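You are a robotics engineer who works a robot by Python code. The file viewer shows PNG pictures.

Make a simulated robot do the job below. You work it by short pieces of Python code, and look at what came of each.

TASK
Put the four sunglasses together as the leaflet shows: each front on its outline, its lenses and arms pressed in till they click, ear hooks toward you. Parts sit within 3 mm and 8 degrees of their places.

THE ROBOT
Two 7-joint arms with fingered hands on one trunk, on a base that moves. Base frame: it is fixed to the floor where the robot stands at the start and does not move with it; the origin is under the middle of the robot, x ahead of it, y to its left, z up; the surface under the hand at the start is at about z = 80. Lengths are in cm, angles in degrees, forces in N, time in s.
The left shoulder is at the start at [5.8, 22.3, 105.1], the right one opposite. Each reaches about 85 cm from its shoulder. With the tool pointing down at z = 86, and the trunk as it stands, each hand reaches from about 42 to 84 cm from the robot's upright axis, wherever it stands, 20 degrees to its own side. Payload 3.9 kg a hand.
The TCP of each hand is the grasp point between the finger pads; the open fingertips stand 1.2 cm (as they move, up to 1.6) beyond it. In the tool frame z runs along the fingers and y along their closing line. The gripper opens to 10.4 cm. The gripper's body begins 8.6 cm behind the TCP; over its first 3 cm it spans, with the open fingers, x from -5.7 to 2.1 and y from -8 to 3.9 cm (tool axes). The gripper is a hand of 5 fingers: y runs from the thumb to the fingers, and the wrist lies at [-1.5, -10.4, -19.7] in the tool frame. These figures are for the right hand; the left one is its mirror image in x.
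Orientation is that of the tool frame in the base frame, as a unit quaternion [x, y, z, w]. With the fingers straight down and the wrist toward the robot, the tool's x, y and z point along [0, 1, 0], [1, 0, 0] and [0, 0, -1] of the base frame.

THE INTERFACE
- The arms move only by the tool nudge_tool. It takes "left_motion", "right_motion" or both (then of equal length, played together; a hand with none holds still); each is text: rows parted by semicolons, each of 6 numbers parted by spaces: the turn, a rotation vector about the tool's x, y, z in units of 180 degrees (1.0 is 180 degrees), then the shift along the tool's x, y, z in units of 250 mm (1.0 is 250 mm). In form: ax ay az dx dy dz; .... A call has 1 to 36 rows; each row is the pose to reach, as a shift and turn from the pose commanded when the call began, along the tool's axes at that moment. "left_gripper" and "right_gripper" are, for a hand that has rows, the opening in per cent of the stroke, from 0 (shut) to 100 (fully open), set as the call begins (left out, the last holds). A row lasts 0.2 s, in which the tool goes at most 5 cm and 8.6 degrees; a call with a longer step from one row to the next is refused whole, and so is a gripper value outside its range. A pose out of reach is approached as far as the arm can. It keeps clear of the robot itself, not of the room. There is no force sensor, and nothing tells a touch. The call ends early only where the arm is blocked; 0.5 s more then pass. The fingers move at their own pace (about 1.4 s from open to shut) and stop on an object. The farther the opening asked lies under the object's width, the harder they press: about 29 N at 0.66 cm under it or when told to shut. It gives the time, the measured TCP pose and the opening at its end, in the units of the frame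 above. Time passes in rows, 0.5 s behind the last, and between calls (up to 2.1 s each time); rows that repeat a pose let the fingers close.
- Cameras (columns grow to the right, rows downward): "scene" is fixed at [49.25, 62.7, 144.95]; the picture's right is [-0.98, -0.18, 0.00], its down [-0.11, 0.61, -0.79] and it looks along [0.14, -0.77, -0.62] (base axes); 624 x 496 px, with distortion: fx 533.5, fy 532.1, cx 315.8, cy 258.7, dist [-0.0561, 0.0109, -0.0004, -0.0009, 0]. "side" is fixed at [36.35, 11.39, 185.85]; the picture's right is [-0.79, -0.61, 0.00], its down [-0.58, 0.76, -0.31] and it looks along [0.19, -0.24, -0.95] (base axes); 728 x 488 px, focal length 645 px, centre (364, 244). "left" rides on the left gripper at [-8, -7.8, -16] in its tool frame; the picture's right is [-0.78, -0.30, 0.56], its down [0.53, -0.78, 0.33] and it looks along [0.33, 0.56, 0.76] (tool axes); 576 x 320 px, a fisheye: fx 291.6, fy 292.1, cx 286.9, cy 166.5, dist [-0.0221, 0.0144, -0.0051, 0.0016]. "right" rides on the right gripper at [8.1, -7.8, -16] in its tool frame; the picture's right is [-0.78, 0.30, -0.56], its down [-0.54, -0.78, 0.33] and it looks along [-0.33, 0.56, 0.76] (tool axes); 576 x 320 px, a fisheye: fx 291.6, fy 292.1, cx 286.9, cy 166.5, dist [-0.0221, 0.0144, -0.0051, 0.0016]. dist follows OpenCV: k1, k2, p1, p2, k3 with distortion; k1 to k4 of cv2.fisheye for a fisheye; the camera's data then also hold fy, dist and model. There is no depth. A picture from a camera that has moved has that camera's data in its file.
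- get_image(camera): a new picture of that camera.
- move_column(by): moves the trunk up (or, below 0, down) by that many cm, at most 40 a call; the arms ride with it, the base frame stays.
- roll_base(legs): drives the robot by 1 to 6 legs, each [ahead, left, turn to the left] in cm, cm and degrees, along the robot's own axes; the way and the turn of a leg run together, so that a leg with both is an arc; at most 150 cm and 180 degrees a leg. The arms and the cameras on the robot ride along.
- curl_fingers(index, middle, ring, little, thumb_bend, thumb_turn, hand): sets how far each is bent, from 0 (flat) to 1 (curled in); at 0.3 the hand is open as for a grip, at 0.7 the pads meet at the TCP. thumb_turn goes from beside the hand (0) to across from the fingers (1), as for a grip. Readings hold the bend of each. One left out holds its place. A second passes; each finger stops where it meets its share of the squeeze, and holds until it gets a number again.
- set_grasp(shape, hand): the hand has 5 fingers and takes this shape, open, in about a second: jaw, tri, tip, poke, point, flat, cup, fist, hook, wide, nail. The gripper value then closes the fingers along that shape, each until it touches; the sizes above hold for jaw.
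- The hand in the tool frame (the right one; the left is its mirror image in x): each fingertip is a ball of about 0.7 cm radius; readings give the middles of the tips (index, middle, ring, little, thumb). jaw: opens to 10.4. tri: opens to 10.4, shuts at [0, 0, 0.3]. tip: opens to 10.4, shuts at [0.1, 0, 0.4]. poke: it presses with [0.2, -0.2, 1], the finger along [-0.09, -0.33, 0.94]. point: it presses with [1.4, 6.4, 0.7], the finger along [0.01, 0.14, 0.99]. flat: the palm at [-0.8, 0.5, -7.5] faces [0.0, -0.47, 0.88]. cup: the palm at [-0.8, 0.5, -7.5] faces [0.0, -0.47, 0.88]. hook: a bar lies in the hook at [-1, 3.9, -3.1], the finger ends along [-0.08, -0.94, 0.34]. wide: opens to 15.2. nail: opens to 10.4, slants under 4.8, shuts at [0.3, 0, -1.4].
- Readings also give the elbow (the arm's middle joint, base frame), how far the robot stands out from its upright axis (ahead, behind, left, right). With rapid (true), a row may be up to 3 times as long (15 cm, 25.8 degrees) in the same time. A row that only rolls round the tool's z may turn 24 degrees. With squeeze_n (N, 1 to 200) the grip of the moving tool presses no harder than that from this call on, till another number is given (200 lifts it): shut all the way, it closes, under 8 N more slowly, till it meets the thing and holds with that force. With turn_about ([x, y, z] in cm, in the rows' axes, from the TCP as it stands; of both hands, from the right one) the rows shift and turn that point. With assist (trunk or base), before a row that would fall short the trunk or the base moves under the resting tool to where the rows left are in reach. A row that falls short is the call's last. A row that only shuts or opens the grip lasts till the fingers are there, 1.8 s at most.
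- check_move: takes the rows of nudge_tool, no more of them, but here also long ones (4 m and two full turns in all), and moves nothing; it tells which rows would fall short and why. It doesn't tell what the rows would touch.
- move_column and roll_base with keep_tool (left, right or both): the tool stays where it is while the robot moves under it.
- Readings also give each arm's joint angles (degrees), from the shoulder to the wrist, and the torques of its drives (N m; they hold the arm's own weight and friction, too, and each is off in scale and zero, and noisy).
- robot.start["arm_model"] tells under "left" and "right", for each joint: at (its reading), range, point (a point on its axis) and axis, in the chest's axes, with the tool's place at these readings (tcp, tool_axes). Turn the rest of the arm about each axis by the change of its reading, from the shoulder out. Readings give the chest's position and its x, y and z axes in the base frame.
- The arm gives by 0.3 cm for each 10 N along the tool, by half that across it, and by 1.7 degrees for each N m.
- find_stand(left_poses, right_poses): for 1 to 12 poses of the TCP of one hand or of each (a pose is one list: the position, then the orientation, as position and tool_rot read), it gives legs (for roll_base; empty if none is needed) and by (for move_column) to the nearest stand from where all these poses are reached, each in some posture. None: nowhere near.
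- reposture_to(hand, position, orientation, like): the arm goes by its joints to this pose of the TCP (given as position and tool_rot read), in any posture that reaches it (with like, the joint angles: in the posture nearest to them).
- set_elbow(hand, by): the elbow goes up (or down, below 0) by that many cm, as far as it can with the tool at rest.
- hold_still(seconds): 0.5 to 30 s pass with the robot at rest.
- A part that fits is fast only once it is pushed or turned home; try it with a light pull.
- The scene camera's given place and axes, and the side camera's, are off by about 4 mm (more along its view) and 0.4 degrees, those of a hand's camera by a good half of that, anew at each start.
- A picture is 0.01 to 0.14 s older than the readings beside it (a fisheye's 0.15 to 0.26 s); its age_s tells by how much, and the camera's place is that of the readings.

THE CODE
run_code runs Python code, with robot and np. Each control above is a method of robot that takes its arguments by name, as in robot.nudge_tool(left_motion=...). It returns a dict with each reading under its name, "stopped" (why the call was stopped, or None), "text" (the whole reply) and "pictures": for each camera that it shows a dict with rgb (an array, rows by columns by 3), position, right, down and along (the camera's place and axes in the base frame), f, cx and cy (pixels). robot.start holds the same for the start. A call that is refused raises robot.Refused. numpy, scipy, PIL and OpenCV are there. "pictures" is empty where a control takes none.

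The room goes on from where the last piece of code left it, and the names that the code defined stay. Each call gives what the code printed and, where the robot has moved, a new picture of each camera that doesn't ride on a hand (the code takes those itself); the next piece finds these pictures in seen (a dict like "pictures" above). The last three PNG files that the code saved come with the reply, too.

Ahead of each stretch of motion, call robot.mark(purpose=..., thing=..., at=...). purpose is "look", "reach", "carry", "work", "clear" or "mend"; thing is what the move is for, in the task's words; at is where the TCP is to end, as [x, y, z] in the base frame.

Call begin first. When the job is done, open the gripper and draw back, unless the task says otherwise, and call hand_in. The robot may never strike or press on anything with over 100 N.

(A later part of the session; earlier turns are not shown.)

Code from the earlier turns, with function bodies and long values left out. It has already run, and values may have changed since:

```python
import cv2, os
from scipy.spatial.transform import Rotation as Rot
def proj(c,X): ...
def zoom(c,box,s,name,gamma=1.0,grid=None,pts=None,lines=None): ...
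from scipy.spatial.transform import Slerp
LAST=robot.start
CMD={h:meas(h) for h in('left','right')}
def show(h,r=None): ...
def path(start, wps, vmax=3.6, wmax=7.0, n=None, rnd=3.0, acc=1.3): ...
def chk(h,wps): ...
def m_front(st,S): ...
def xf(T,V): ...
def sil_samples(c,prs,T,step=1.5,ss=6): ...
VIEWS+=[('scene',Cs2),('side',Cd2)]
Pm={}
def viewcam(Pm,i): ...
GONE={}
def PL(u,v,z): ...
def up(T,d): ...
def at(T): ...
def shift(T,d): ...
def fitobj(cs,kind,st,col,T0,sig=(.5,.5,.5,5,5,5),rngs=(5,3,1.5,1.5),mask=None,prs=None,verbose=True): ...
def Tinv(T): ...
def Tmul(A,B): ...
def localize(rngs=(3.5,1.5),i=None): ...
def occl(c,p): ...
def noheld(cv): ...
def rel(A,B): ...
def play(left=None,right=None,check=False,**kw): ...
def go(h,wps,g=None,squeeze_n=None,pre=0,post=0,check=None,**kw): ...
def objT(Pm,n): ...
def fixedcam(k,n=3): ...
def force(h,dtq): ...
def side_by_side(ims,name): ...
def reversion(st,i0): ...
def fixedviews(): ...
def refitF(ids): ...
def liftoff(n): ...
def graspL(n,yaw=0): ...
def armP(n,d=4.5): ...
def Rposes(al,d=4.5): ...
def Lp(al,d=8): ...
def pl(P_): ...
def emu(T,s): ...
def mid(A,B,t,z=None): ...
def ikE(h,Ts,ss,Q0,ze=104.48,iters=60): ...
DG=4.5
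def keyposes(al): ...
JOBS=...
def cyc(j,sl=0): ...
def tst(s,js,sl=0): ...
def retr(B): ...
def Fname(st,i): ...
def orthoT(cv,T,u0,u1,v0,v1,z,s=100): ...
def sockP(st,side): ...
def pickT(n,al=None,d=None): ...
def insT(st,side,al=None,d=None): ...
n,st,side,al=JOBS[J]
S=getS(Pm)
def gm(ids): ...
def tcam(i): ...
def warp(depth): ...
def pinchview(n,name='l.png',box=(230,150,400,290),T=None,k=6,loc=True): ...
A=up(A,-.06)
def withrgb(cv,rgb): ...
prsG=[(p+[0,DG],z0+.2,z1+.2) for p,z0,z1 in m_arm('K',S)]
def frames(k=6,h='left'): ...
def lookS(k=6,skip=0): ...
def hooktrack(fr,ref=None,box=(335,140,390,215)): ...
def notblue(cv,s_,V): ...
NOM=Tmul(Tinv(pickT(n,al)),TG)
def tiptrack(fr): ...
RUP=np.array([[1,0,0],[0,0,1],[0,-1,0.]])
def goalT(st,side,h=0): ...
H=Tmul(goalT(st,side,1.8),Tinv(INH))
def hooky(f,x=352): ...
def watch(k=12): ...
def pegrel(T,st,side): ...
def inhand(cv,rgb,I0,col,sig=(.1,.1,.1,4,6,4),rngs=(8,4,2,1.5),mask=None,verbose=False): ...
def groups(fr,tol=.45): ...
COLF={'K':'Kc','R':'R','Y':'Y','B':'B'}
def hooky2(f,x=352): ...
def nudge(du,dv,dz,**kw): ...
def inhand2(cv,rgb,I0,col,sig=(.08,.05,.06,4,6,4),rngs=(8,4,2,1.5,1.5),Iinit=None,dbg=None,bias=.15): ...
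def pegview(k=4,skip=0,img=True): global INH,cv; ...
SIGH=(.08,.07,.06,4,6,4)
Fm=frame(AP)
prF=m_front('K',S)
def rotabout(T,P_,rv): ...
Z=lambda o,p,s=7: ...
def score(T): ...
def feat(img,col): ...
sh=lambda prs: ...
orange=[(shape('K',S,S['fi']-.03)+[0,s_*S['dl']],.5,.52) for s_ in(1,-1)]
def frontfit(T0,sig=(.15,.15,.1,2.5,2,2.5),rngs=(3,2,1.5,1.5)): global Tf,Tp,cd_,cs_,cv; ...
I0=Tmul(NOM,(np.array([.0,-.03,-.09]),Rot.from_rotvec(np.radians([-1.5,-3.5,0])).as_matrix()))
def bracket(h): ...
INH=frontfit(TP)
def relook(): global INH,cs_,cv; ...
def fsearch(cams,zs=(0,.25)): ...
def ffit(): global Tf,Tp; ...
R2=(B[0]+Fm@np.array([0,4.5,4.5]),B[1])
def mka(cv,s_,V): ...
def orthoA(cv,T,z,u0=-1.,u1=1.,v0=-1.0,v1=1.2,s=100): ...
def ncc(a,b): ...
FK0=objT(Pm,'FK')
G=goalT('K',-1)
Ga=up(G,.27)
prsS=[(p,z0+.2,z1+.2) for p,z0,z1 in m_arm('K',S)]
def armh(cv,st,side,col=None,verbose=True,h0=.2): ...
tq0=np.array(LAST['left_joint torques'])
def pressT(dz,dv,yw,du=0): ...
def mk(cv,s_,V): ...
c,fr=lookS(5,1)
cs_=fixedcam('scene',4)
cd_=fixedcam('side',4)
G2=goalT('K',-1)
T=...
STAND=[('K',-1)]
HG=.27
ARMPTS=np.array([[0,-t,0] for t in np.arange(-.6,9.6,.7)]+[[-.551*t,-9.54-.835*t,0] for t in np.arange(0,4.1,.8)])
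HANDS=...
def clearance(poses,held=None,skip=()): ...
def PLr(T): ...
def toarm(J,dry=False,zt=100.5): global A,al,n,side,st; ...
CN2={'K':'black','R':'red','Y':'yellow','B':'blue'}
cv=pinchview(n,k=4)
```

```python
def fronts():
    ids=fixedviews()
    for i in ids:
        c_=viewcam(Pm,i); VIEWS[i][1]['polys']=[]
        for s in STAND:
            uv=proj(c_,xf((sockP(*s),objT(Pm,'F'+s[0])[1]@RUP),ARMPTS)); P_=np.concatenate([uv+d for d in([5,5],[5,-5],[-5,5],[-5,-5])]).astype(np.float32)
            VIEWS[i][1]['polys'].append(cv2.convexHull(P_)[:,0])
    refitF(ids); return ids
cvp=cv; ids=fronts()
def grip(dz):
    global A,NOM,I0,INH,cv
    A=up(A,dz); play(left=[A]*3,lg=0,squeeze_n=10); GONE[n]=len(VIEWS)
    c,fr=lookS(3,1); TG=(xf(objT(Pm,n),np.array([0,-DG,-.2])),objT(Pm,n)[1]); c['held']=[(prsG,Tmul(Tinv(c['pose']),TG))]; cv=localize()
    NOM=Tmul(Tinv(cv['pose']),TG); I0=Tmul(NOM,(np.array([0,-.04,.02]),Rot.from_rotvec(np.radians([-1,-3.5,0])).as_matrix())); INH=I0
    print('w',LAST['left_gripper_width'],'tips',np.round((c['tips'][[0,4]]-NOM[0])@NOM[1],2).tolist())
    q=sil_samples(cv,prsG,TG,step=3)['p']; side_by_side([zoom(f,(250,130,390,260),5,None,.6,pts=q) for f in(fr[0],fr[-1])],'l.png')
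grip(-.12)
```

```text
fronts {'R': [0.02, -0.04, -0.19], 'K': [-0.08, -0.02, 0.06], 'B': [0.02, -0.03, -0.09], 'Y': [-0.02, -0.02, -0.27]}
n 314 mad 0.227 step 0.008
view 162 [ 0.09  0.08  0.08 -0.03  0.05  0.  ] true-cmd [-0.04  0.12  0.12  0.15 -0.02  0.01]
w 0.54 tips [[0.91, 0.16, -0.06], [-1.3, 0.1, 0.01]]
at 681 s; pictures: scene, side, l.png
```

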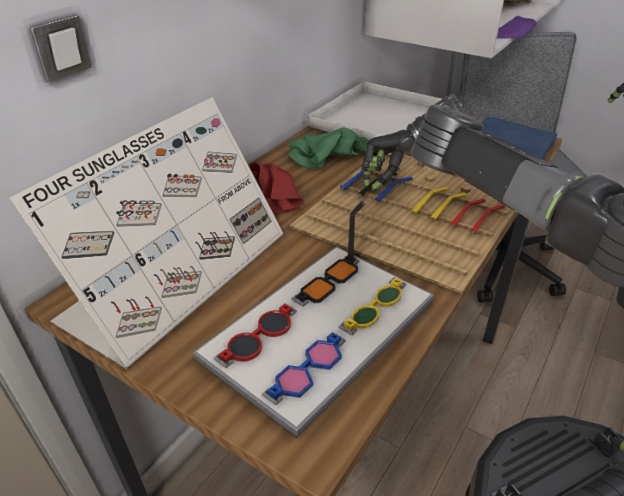

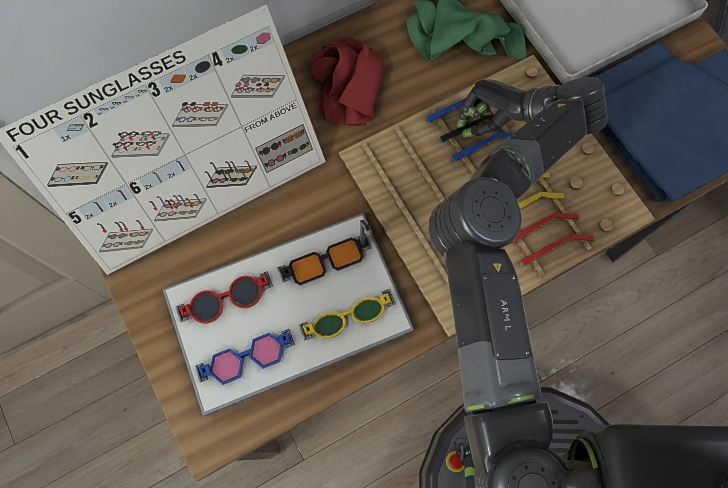

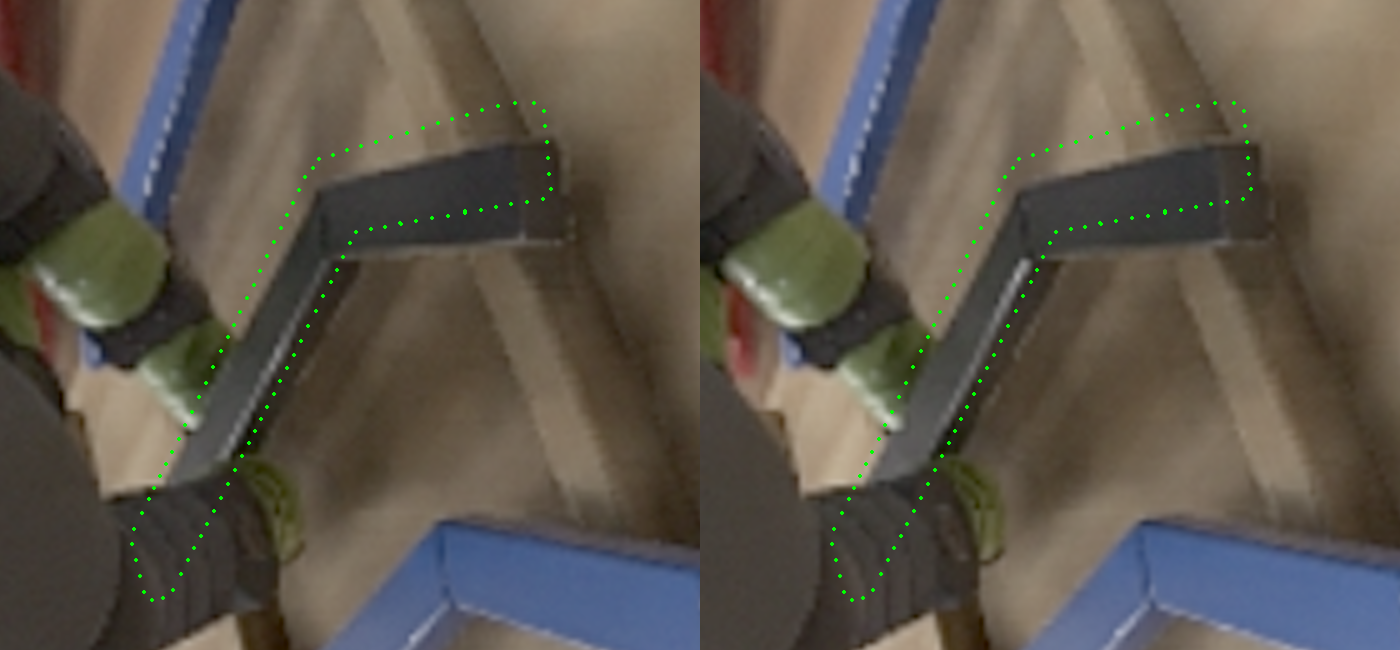

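```python
def hover(zt=102.5,h=1.3,dx=0.,dry=False):
    global I0,INH,tq0,H
    I0=Tmul(NOM,(np.array([dx,-.04,.02]),Rot.from_rotvec(np.radians([-1,-3.,0])).as_matrix())); INH=I0
    H=Tmul(goalT(st,side,h),Tinv(INH)); H=shift(H,[-.04,.12,.15]); C=CMD['left']; u0,v0,_=PLr(C); u1,v1,_=PLr(H)
    sl=Slerp([0,1],Rot.from_matrix([C[1],H[1]])); Rr=lambda t:sl(t).as_matrix()
    if v1<-10: w=[up(C,3),(PL((u0+u1)/2,(v0+v1)/2,93),Rr(.5)),up(H,3.5),H]
    else:
        ve=-23; f=(ve-v0)/(v1-v0); w=[up(C,3),(PL(u0+(u1-u0)*f,ve,zt),Rr(f*.85)),(PL(u1,v1-.5,zt),Rr(.9)),up(H,4),H]
    p=path(C,w,vmax=3.4,wmax=6.5,rnd=2.2,acc=.8); print(len(p),'rows, clearance',clearance(p,INH))
    if dry: print(chk('left',p)); return
    assert clearance(p,INH)[0]>1.2
    robot.mark(purpose='carry',thing=CN2[st]+' arm',at=at(up(H,-h+HG))); play(left=p+[p[-1]]*min(5,36-len(p)),check=True); show('left'); print('elbow',LAST['left_elbow']); tq0=np.array(LAST['left_joint torques'])
def pegrel(T,st,side):
    F=objT(Pm,'F'+st); X=xf(T,np.array([0,DG+.45,0])); X0=xf(T,np.array([0,DG,0])); r=F[1].T@(X-sockP(st,side)); r[2]=X0[2]-sockP(st,side)[2]; return np.round(r,2)
def standpolys(c_):
    out=[]
    for s in STAND:
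        X=xf((sockP(*s)+[0,0,HG],objT(Pm,'F'+s[0])[1]@RUP),ARMPTS); X=X[(X-c_['position'])@c_['along']>3]
        if len(X)<3: continue
        uv=proj(c_,X); r=.9*c_['f']/np.linalg.norm(X-c_['position'],axis=1)+3
        for k in range(len(X)): out.append((uv[k],r[k]))
    return out
_occlH=globals().get('_occlH',occl)
def occl(c,p):
    m=_occlH(c,p)
    for uv,r in c.get('discs',[]): m|=np.linalg.norm(p-uv,axis=1)<r
    return m
def pegview(k=4,skip=1,img=True,rngs=(12,8,4,2,1.5,1.5)):
    global INH,cv
    c,fr=lookS(k,skip); c['held']=[(prsG,INH)]; c['discs']=standpolys(c); hy,g=groups(fr); cv=localize()
    rgb=np.mean([fr[i]['rgb'] for i in g],0); cv=withrgb(cv,rgb); I=inhand2(cv,rgb,(I0[0],INH[1]),COLF[st],sig=SIGH,rngs=rngs); INH=I; T=Tmul(cv['pose'],I)
    print('hook',np.round(hy,1).tolist(),'inh',rel(I,NOM),'PEG u,v / shoulder z',pegrel(T,st,side),'tilt',rel(T,goalT(st,side))[3:],'F',force('left',np.array(LAST['left_joint torques'])-tq0))
    if img: zoom(cv,(170,125,440,320),5.5,'l.png',.6,pts=np.r_[sil_samples(cv,prsG,T,step=2.5)['p'],sil_samples(cv,m_front(st,S),objT(Pm,'F'+st),step=2.5)['p']])
    return pegrel(T,st,side)
SIGH=(.08,.06,.06,4,6,4)
hover(dx=-.23); p=pegview()
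```

```text
24 rows, clearance (6.4, 13)
left t 688.4 pos [63.92 -3.5  88.77] meas-cmd [-0.09 -0.02 -0.01] [ 0.24 -0.1  -0.06] w 0.74 q [136.1, 120.2, -112.6, 96.6, 115.5, -58.5, 11.6]
elbow [36.46, 29.87, 95.43]
n 654 mad 0.315 step 0.002
view 163 [ 0.04  0.02 -0.04  0.04 -0.    0.08] true-cmd [ 0.06  0.01 -0.01  0.24 -0.11  0.08]
hook [166.9, 166.9, 165.3, 165.1] inh [-0.19 -0.03  0.01  0.22 -0.4   0.47] PEG u,v / shoulder z [-0.05  0.24  1.43] tilt [1.49 2.51 0.49] F [-0. -0. -0.]
at 691 s; pictures: scene, side, l.png
```

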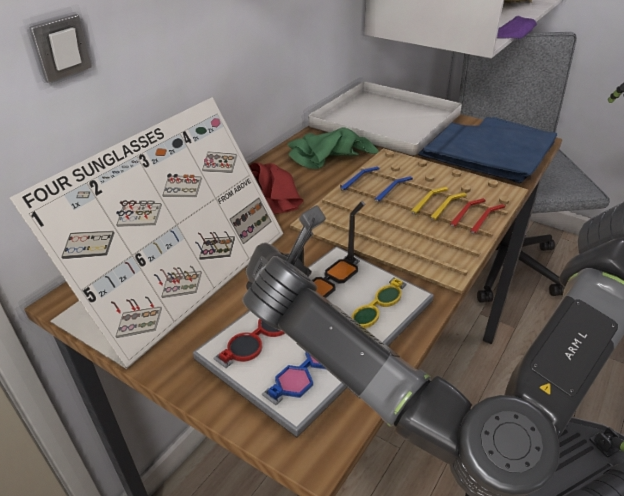

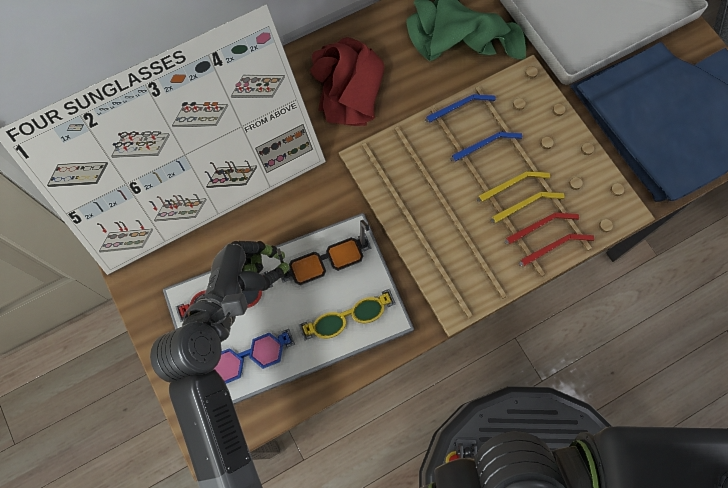

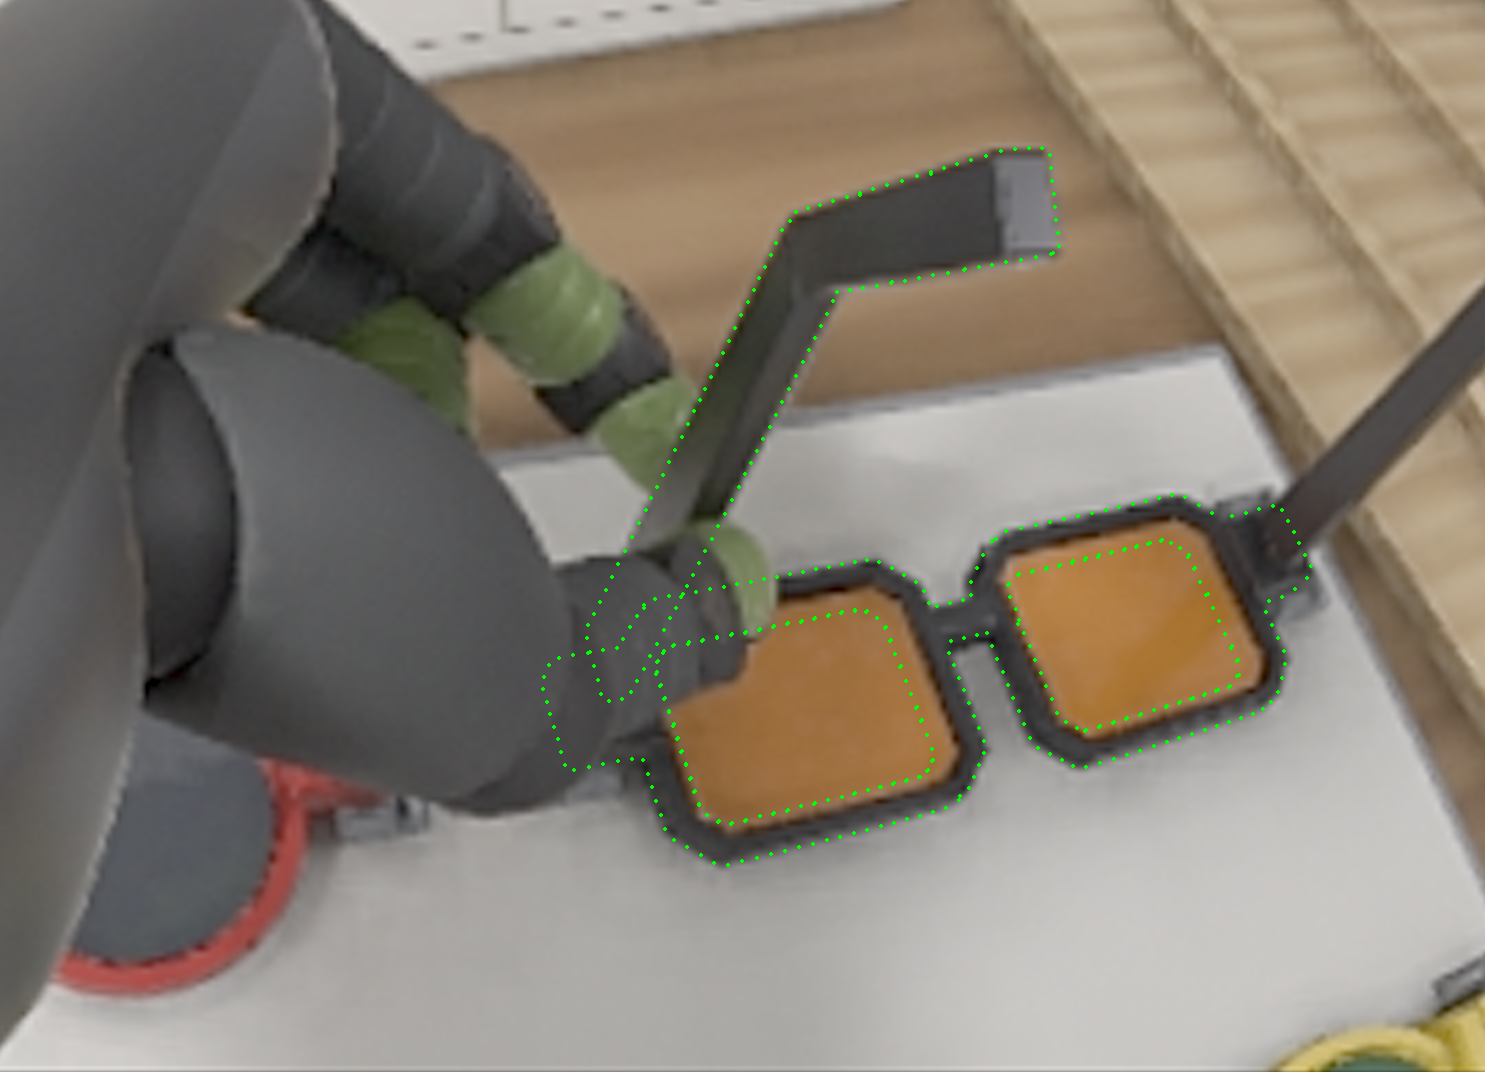

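```python
u=proj(cv,np.array([sockP('K',-1)]))[0]; box=(u[0]-20,u[1]-25,u[0]+20,u[1]+15)
side_by_side([zoom(VIEWS[-1][1],box,18,None,.4),zoom(VIEWS[-1][1],box,18,None,.4,pts=np.r_[sil_samples(cv,prsG,up(goalT('K',-1),.27),step=1.5)['p'],proj(cv,xf(objT(Pm,'FK'),np.array([[a,b,.96] for a in(-.18,1.37) for b in(-5.9,-7.35)])))])],'j.png')
EB=np.array([-.4,1.4,0])   # estimator bias in tilt, from the standing arm
def align(h,pitch=0.,roll=0.,gain=1.):
    T=Tmul(cv['pose'],INH); G=goalT(st,side); p=pegrel(T,st,side); t=rel(T,G)[3:]-EB-np.array([pitch,roll,0]); t[2]*=.5
    X=xf(T,np.array([0,DG+.45,0])); C=rotabout(CMD['left'],X,G[1]@(-t))
    return shift(C,Fm@np.array([-p[0]*gain,-p[1]*gain,h-p[2]]))
C1=align(1.15,pitch=.5); C2=align(.8,pitch=.5)
go('left',[C1,C2],vmax=.3,wmax=1.2,acc=.2,rnd=.1,post=3); tq0=np.array(LAST['left_joint torques']); p=pegview()
```

```text
left t 695.1 pos [64.01 -3.62 88.15] meas-cmd [ 0.04 -0.02  0.  ] [-0.02  0.01  0.01] w 0.66 q [136.5, 121.4, -114.2, 97.3, 116.0, -56.4, 11.4]
n 614 mad 0.34 step 0.001
view 164 [-0.03 -0.07 -0.05  0.08 -0.04 -0.01] true-cmd [-0.03 -0.09 -0.1   0.12 -0.12  0.04]
hook [163.8, 164.0, 163.7, 163.6] inh [-0.19 -0.02 -0.01  1.16 -1.1   0.81] PEG u,v / shoulder z [-0.05 -0.07  0.7 ] tilt [0.96 0.75 0.48] F [-0. -0. -0.]
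at 698 s; pictures: scene, side, j.png, l.png
```

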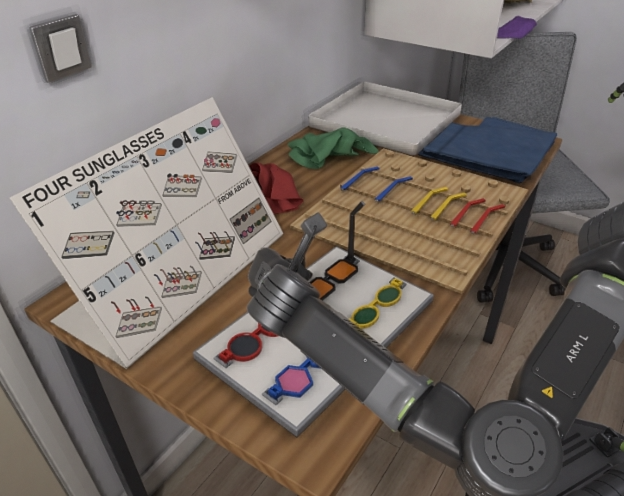

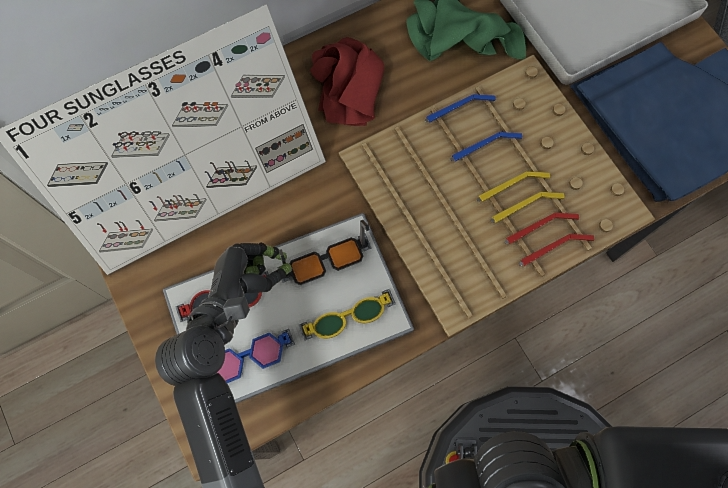

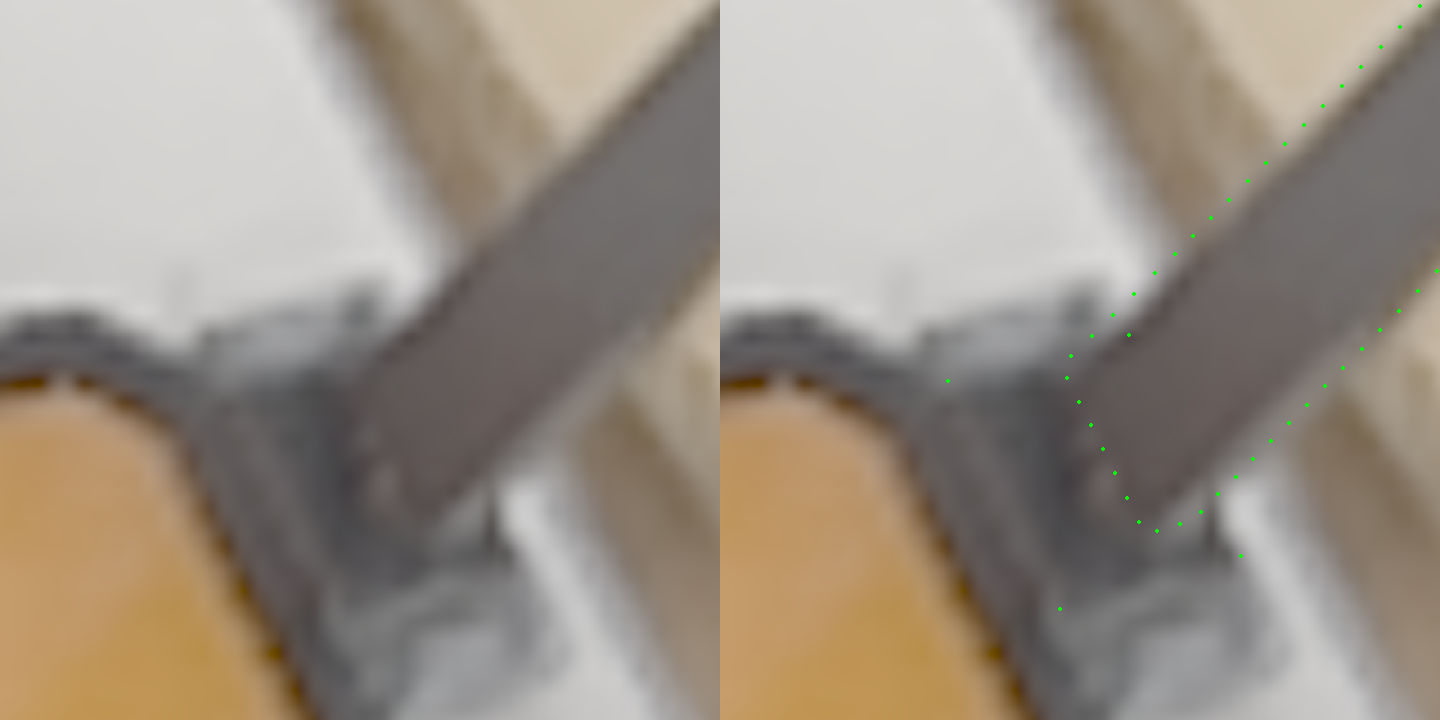

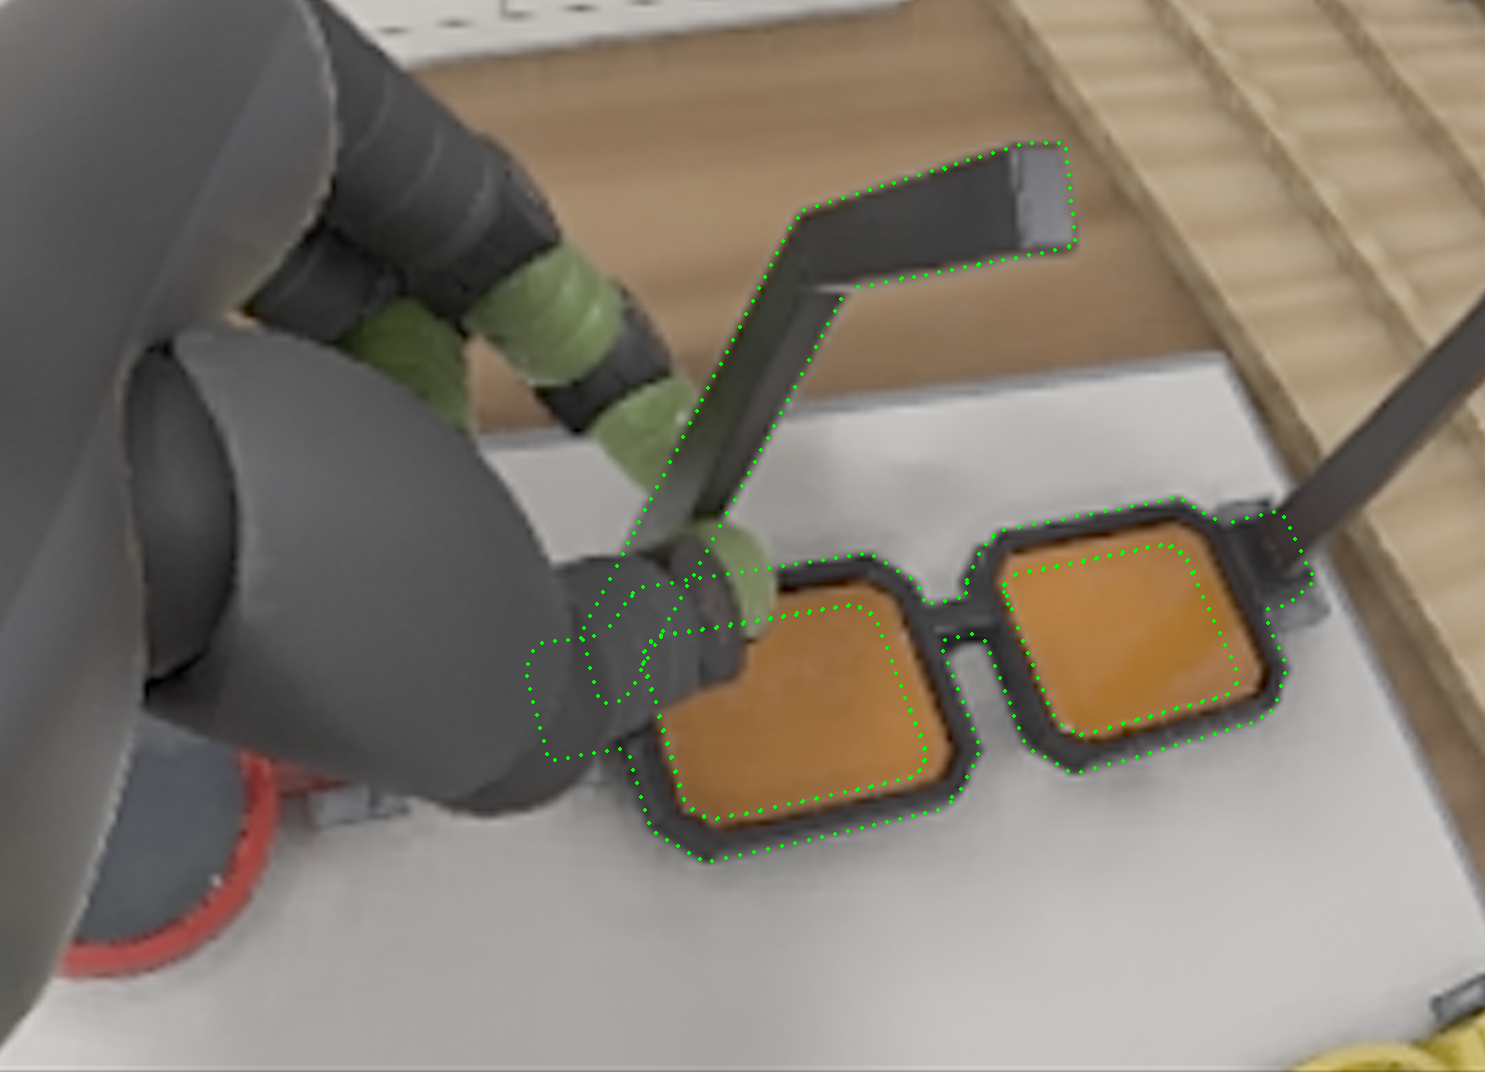

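```python
robot.mark(purpose='work',thing='black arm',at=at(up(CMD['left'],-.5)))
C0=CMD['left']
r=play(left=[shift(C0,Fm@np.array(d)) for d in([.02,.04,-.08],[.03,.04,-.22],[.03,.04,-.38],[.03,.04,-.52],[.03,.04,-.6])]); show('left')
SIGH=(.08,.1,.06,4,6,4); p=pegview(); print(cv['pose'][0][2])
```

```text
left t 700.3 pos [64.09 -3.51 87.73] meas-cmd [0.07 0.07 0.18] [ 0.11 -0.21  0.01] w 0.58 q [136.7, 121.4, -115.1, 96.7, 116.4, -56.0, 10.3]
n 642 mad 0.298 step 0.001
view 165 [ 0.01 -0.04 -0.07 -0.01  0.02  0.08] true-cmd [ 0.03  0.02  0.02  0.03 -0.24  0.09]
hook [163.2, 163.1, 164.1, 164.2] inh [-0.22 -0.07 -0.03 -0.2  -2.44  0.71] PEG u,v / shoulder z [-0.03 -0.05  0.27] tilt [-0.43 -0.64  0.26] F [0.3 3.5 3.5]
87.5688728700687
at 703 s; pictures: scene, side, l.png
```

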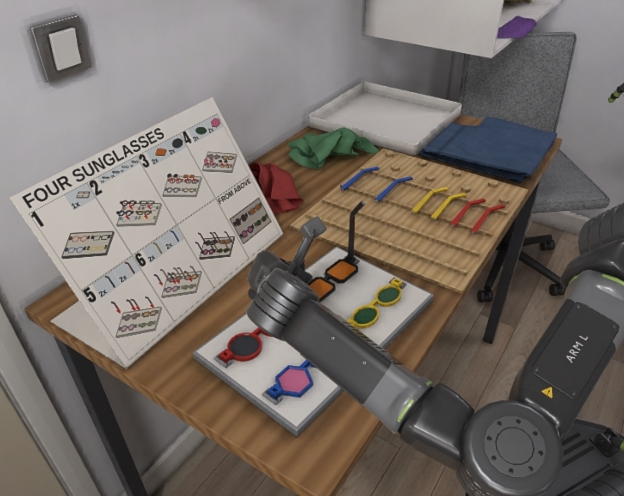

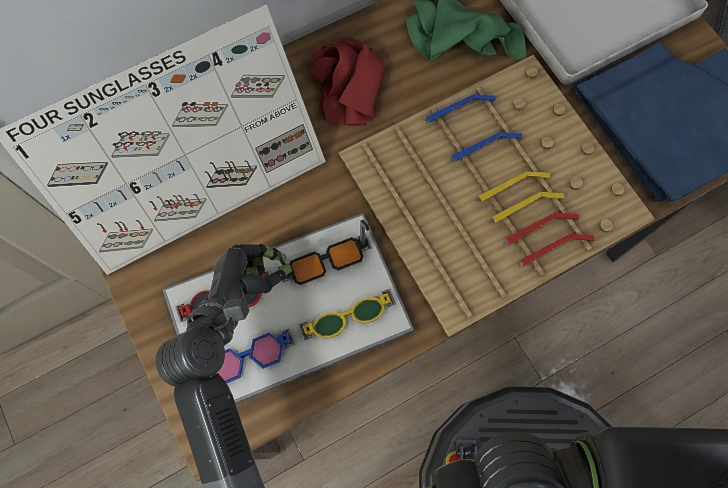

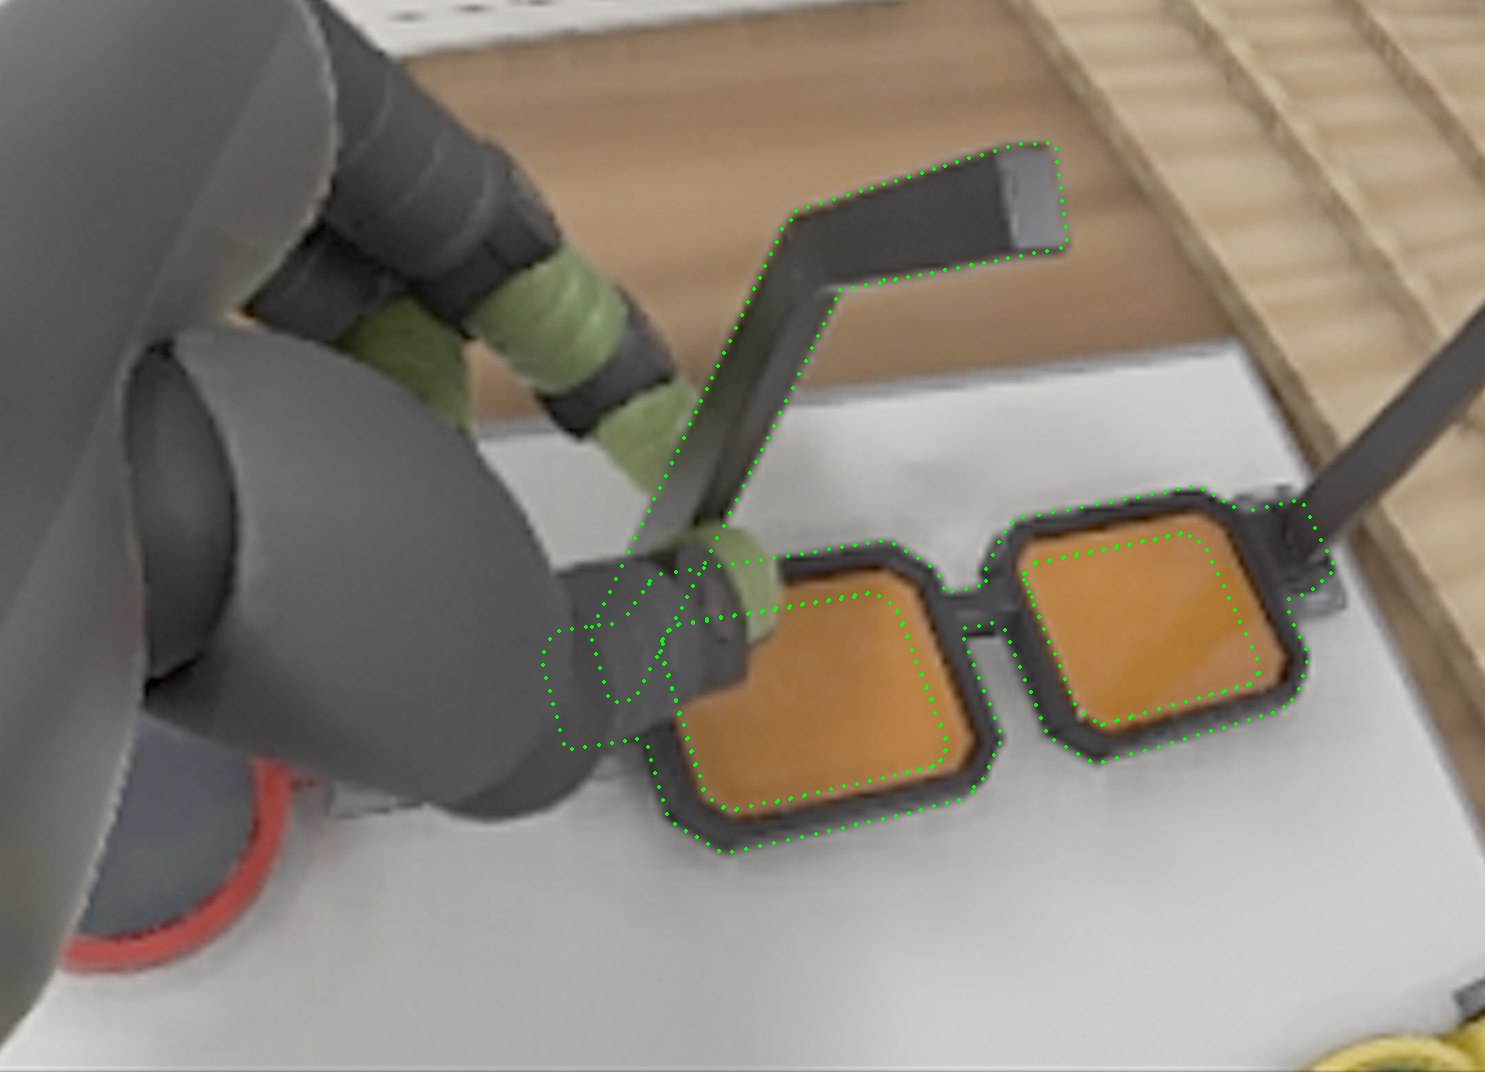

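```python
CB=CMD['left']; AX=xf(Tmul(cv['pose'],INH),np.zeros(3))
r=play(left=[pressT(*x) for x in((.12,0,.4),(.35,.02,1.3),(.6,.04,2.3),(.85,.06,3.2),(1.05,.07,3.9),(1.15,.08,4.2))],squeeze_n=20); show('left')
SIGH=(.08,.25,.08,4,6,4); p=pegview(3,0); print(cv['pose'][0][2]); T=armh(cv,st,side)
```

```text
left t 706.8 pos [64.07 -3.56 87.35] meas-cmd [ 0.03 -0.07  0.95] [-0.52 -0.53 -0.28] w 0.7 q [135.3, 123.1, -115.0, 99.3, 113.9, -51.7, 13.8]
n 610 mad 0.426 step 0.004
view 166 [-0.05  0.07 -0.13  0.01  0.02  0.09] true-cmd [ 0.01  0.02  0.8  -0.55 -0.56 -0.13]
hook [158.5, 158.5, 158.8] inh [-0.1  -0.1  -0.15 -0.39 -0.86  2.28] PEG u,v / shoulder z [-0.01 -0.15 -0.06] tilt [-1.02 -3.03  1.24] F [-1.3  2.3 16.6]
87.20136099834258
shoulder above block -0.14 rest [-0.01 -0.07 -0.24 -1.99  1.57]
at 709 s; pictures: scene, side, l.png
```

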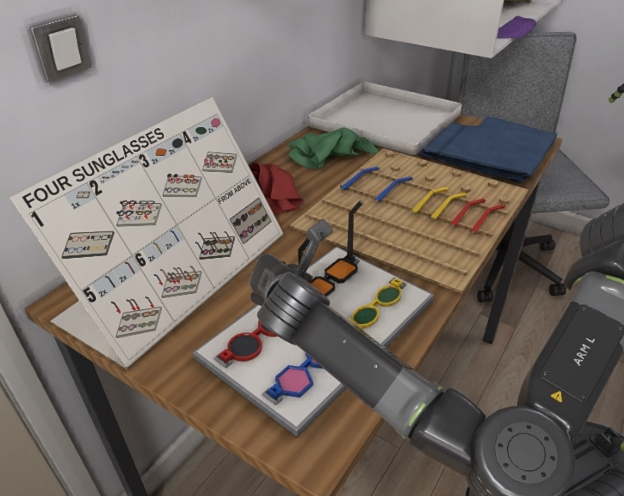

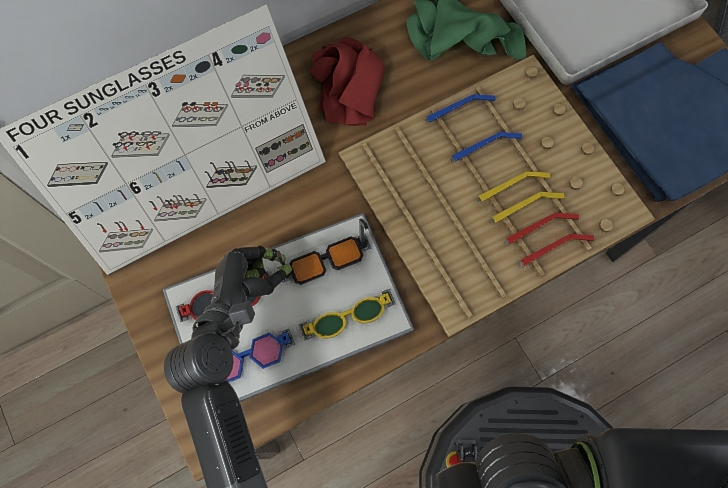

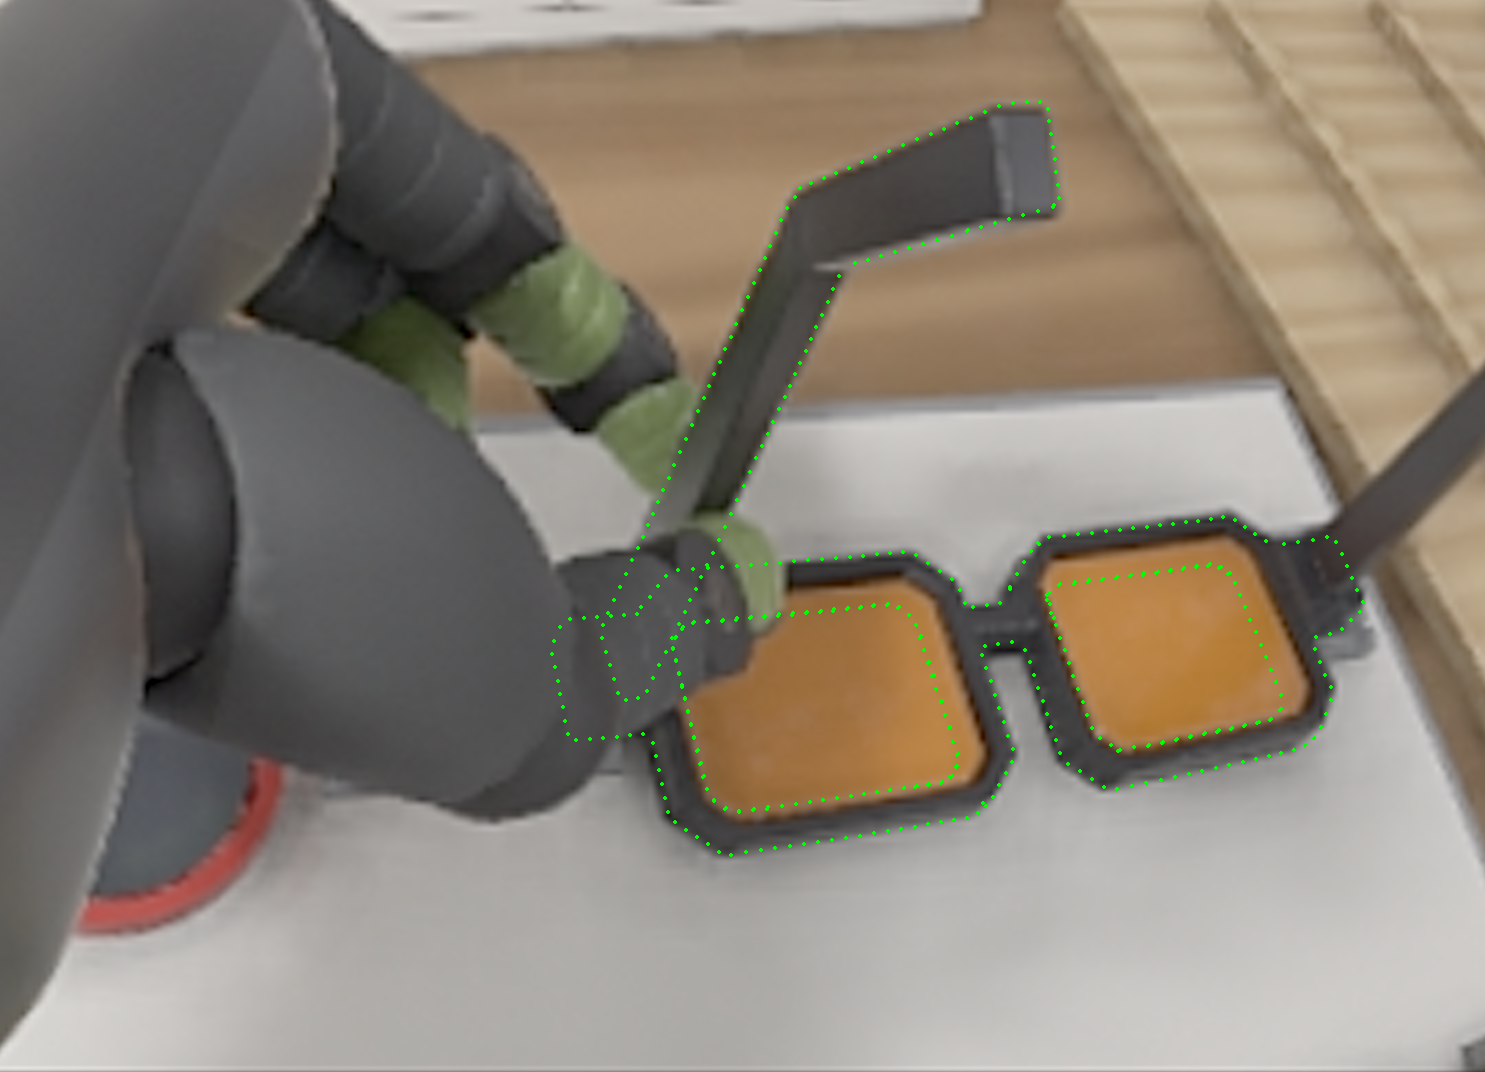

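```python
cs_=fixedcam('scene',3); cd_=fixedcam('side',3); FK0=objT(Pm,'FK'); PV=np.array([.61,6.72,0]); TP=(xf(FK0,PV),FK0[1])
def mk(cv,s_,V):
    p=s_['p']
    if cv['name']=='scene': return p[:,0]<322+(p[:,1]-275)*.5
    if cv['name']=='side': return p[:,0]<292
    return (p[:,0]<318)&(p[:,1]<258)
Tp=fitobj([cs_,cd_,noheld(cv)],'front','K','oR',TP,sig=(.1,.1,.1,2,1,2),rngs=(3,2,1.5,1.5),prs=sh(orange),mask=mk); Tf=Tmul(Tp,(-PV,np.eye(3)))
print('left end',rel(Tp,TP),'right end',np.round(FK0[1].T@(xf(Tf,np.array([.6,-7,0]))-FK0[0]),2))
Ga=up(goalT('K',-1),.27)
side_by_side([zoom(cs_,(300,190,380,305),7,None,.7,pts=np.r_[sil_samples(cs_,prF,FK0,step=2)['p'],sil_samples(cs_,prsG,Ga,step=2)['p']]),zoom(cd_,(260,210,385,295),8,None,.7,pts=sil_samples(cd_,prF,FK0,step=2)['p'])],'f.png')
```

```text
fit [-0.01 -0.06 -0.29 -0.94  2.29  0.52] sd [0.01 0.01 0.03 0.17 0.3  0.09] n 840 mad 0.33
left end [-0.01 -0.06 -0.29 -0.94  2.29  0.52] right end [ 0.72 -7.05 -0.07]
at 714 s; pictures: f.png
```

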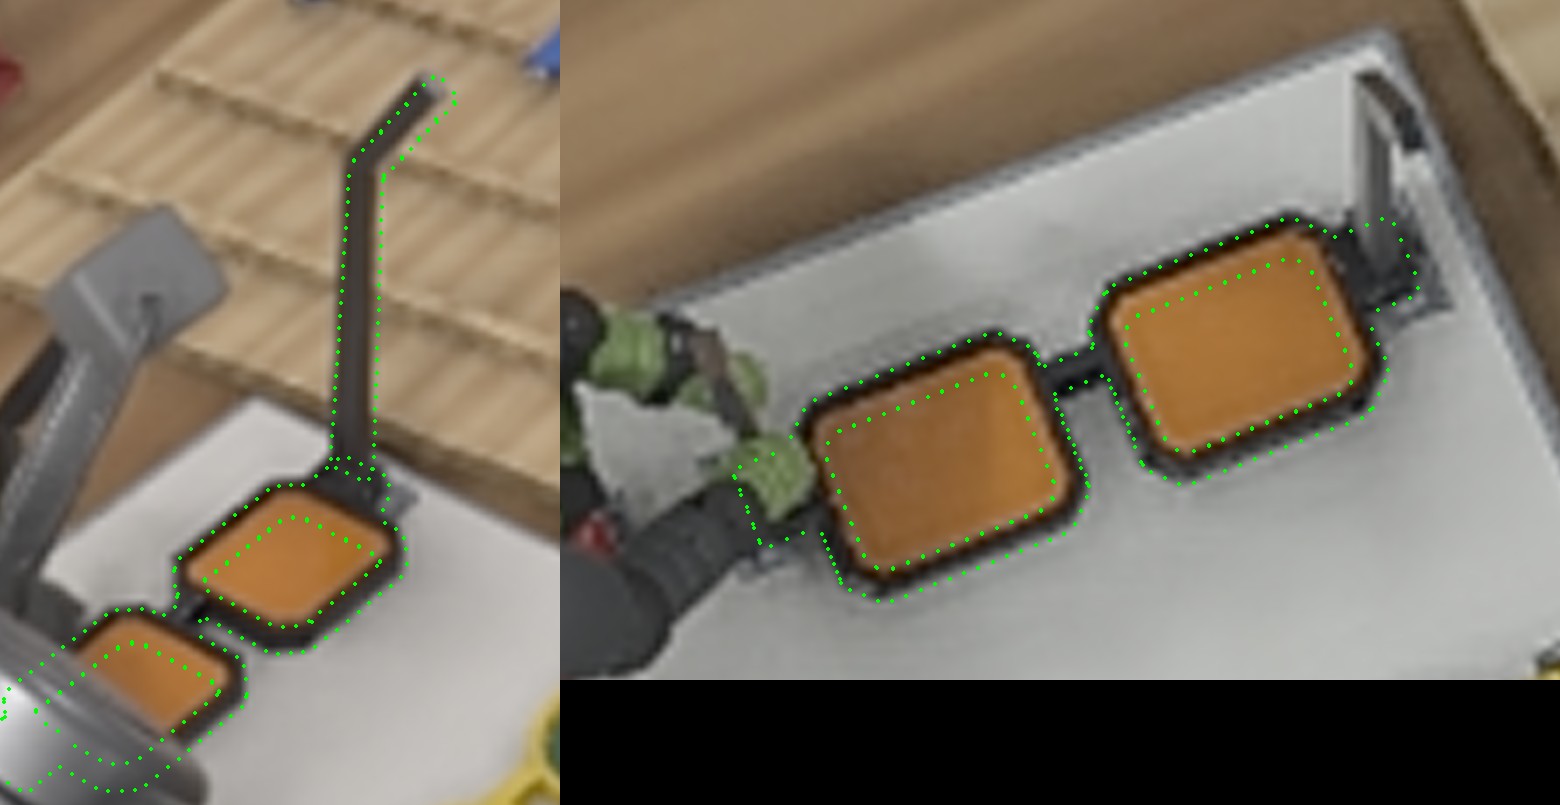

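```python
FAR=xf(FK0,np.array([.6,-side*7.3,0])); UL=pressT(-.05,0,0)
PU=rotabout(UL,FAR,Fm@np.array([side*1.25,0,0]))
r=play(left=[pressT(*x) for x in((1.0,.07,3.7),(.7,.05,2.7),(.4,.03,1.5),(.12,0,.4))]+[UL,mid(UL,PU,.55),PU],squeeze_n=12); show('left')
c,fr=lookS(3,1); c['held']=[(prsG,INH)]; c['discs']=standpolys(c); c['skip']=['FK']; cv=localize(); cs_=fixedcam('scene',2); cd_=fixedcam('side',2)
Tp=fitobj([cs_,cd_,noheld(cv)],'front','K','oR',TP,sig=(.1,.1,.3,2,1,2),rngs=(3,2,1.5,1.5),prs=sh(orange),mask=mk); Tf=Tmul(Tp,(-PV,np.eye(3)))
print('left end',rel(Tp,TP),'right end',np.round(FK0[1].T@(xf(Tf,np.array([.6,-7,0]))-FK0[0]),2))
I=inhand2(cv,cv['rgb'],(I0[0],INH[1]),COLF[st],sig=SIGH,rngs=(12,8,4,2,1.5)); T=Tmul(cv['pose'],I); print(rel(I,NOM),pegrel(T,st,side),cv['pose'][0][2])
zoom(cv,(170,125,440,320),5.5,'l.png',.6,pts=np.r_[sil_samples(cv,prsG,T,step=2.5)['p'],sil_samples(cv,m_front(st,S),objT(Pm,'F'+st),step=2.5)['p']])
```

```text
left t 717.3 pos [63.95 -3.63 87.84] meas-cmd [-0.    0.06 -0.07] [-0.08  0.12  0.25] w 0.58 q [135.2, 121.1, -113.8, 97.6, 115.5, -55.7, 11.6]
n 453 mad 0.411 step 0.001
view 167 [-0.02 -0.   -0.03  0.01  0.03 -0.03] true-cmd [-0.03  0.05 -0.16 -0.08  0.12  0.21]
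fit [ 0.01 -0.05 -0.07  0.16  1.66 -0.14] sd [0.01 0.01 0.03 0.18 0.31 0.09] n 830 mad 0.19
left end [ 0.01 -0.05 -0.07  0.16  1.66 -0.14] right end [ 0.57 -7.05 -0.11]
[-0.28 -0.07  0.06 -0.87 -1.76 -0.78] [-0.05 -0.07  0.45] 87.74882878509574
at 723 s; pictures: scene, side, l.png
```

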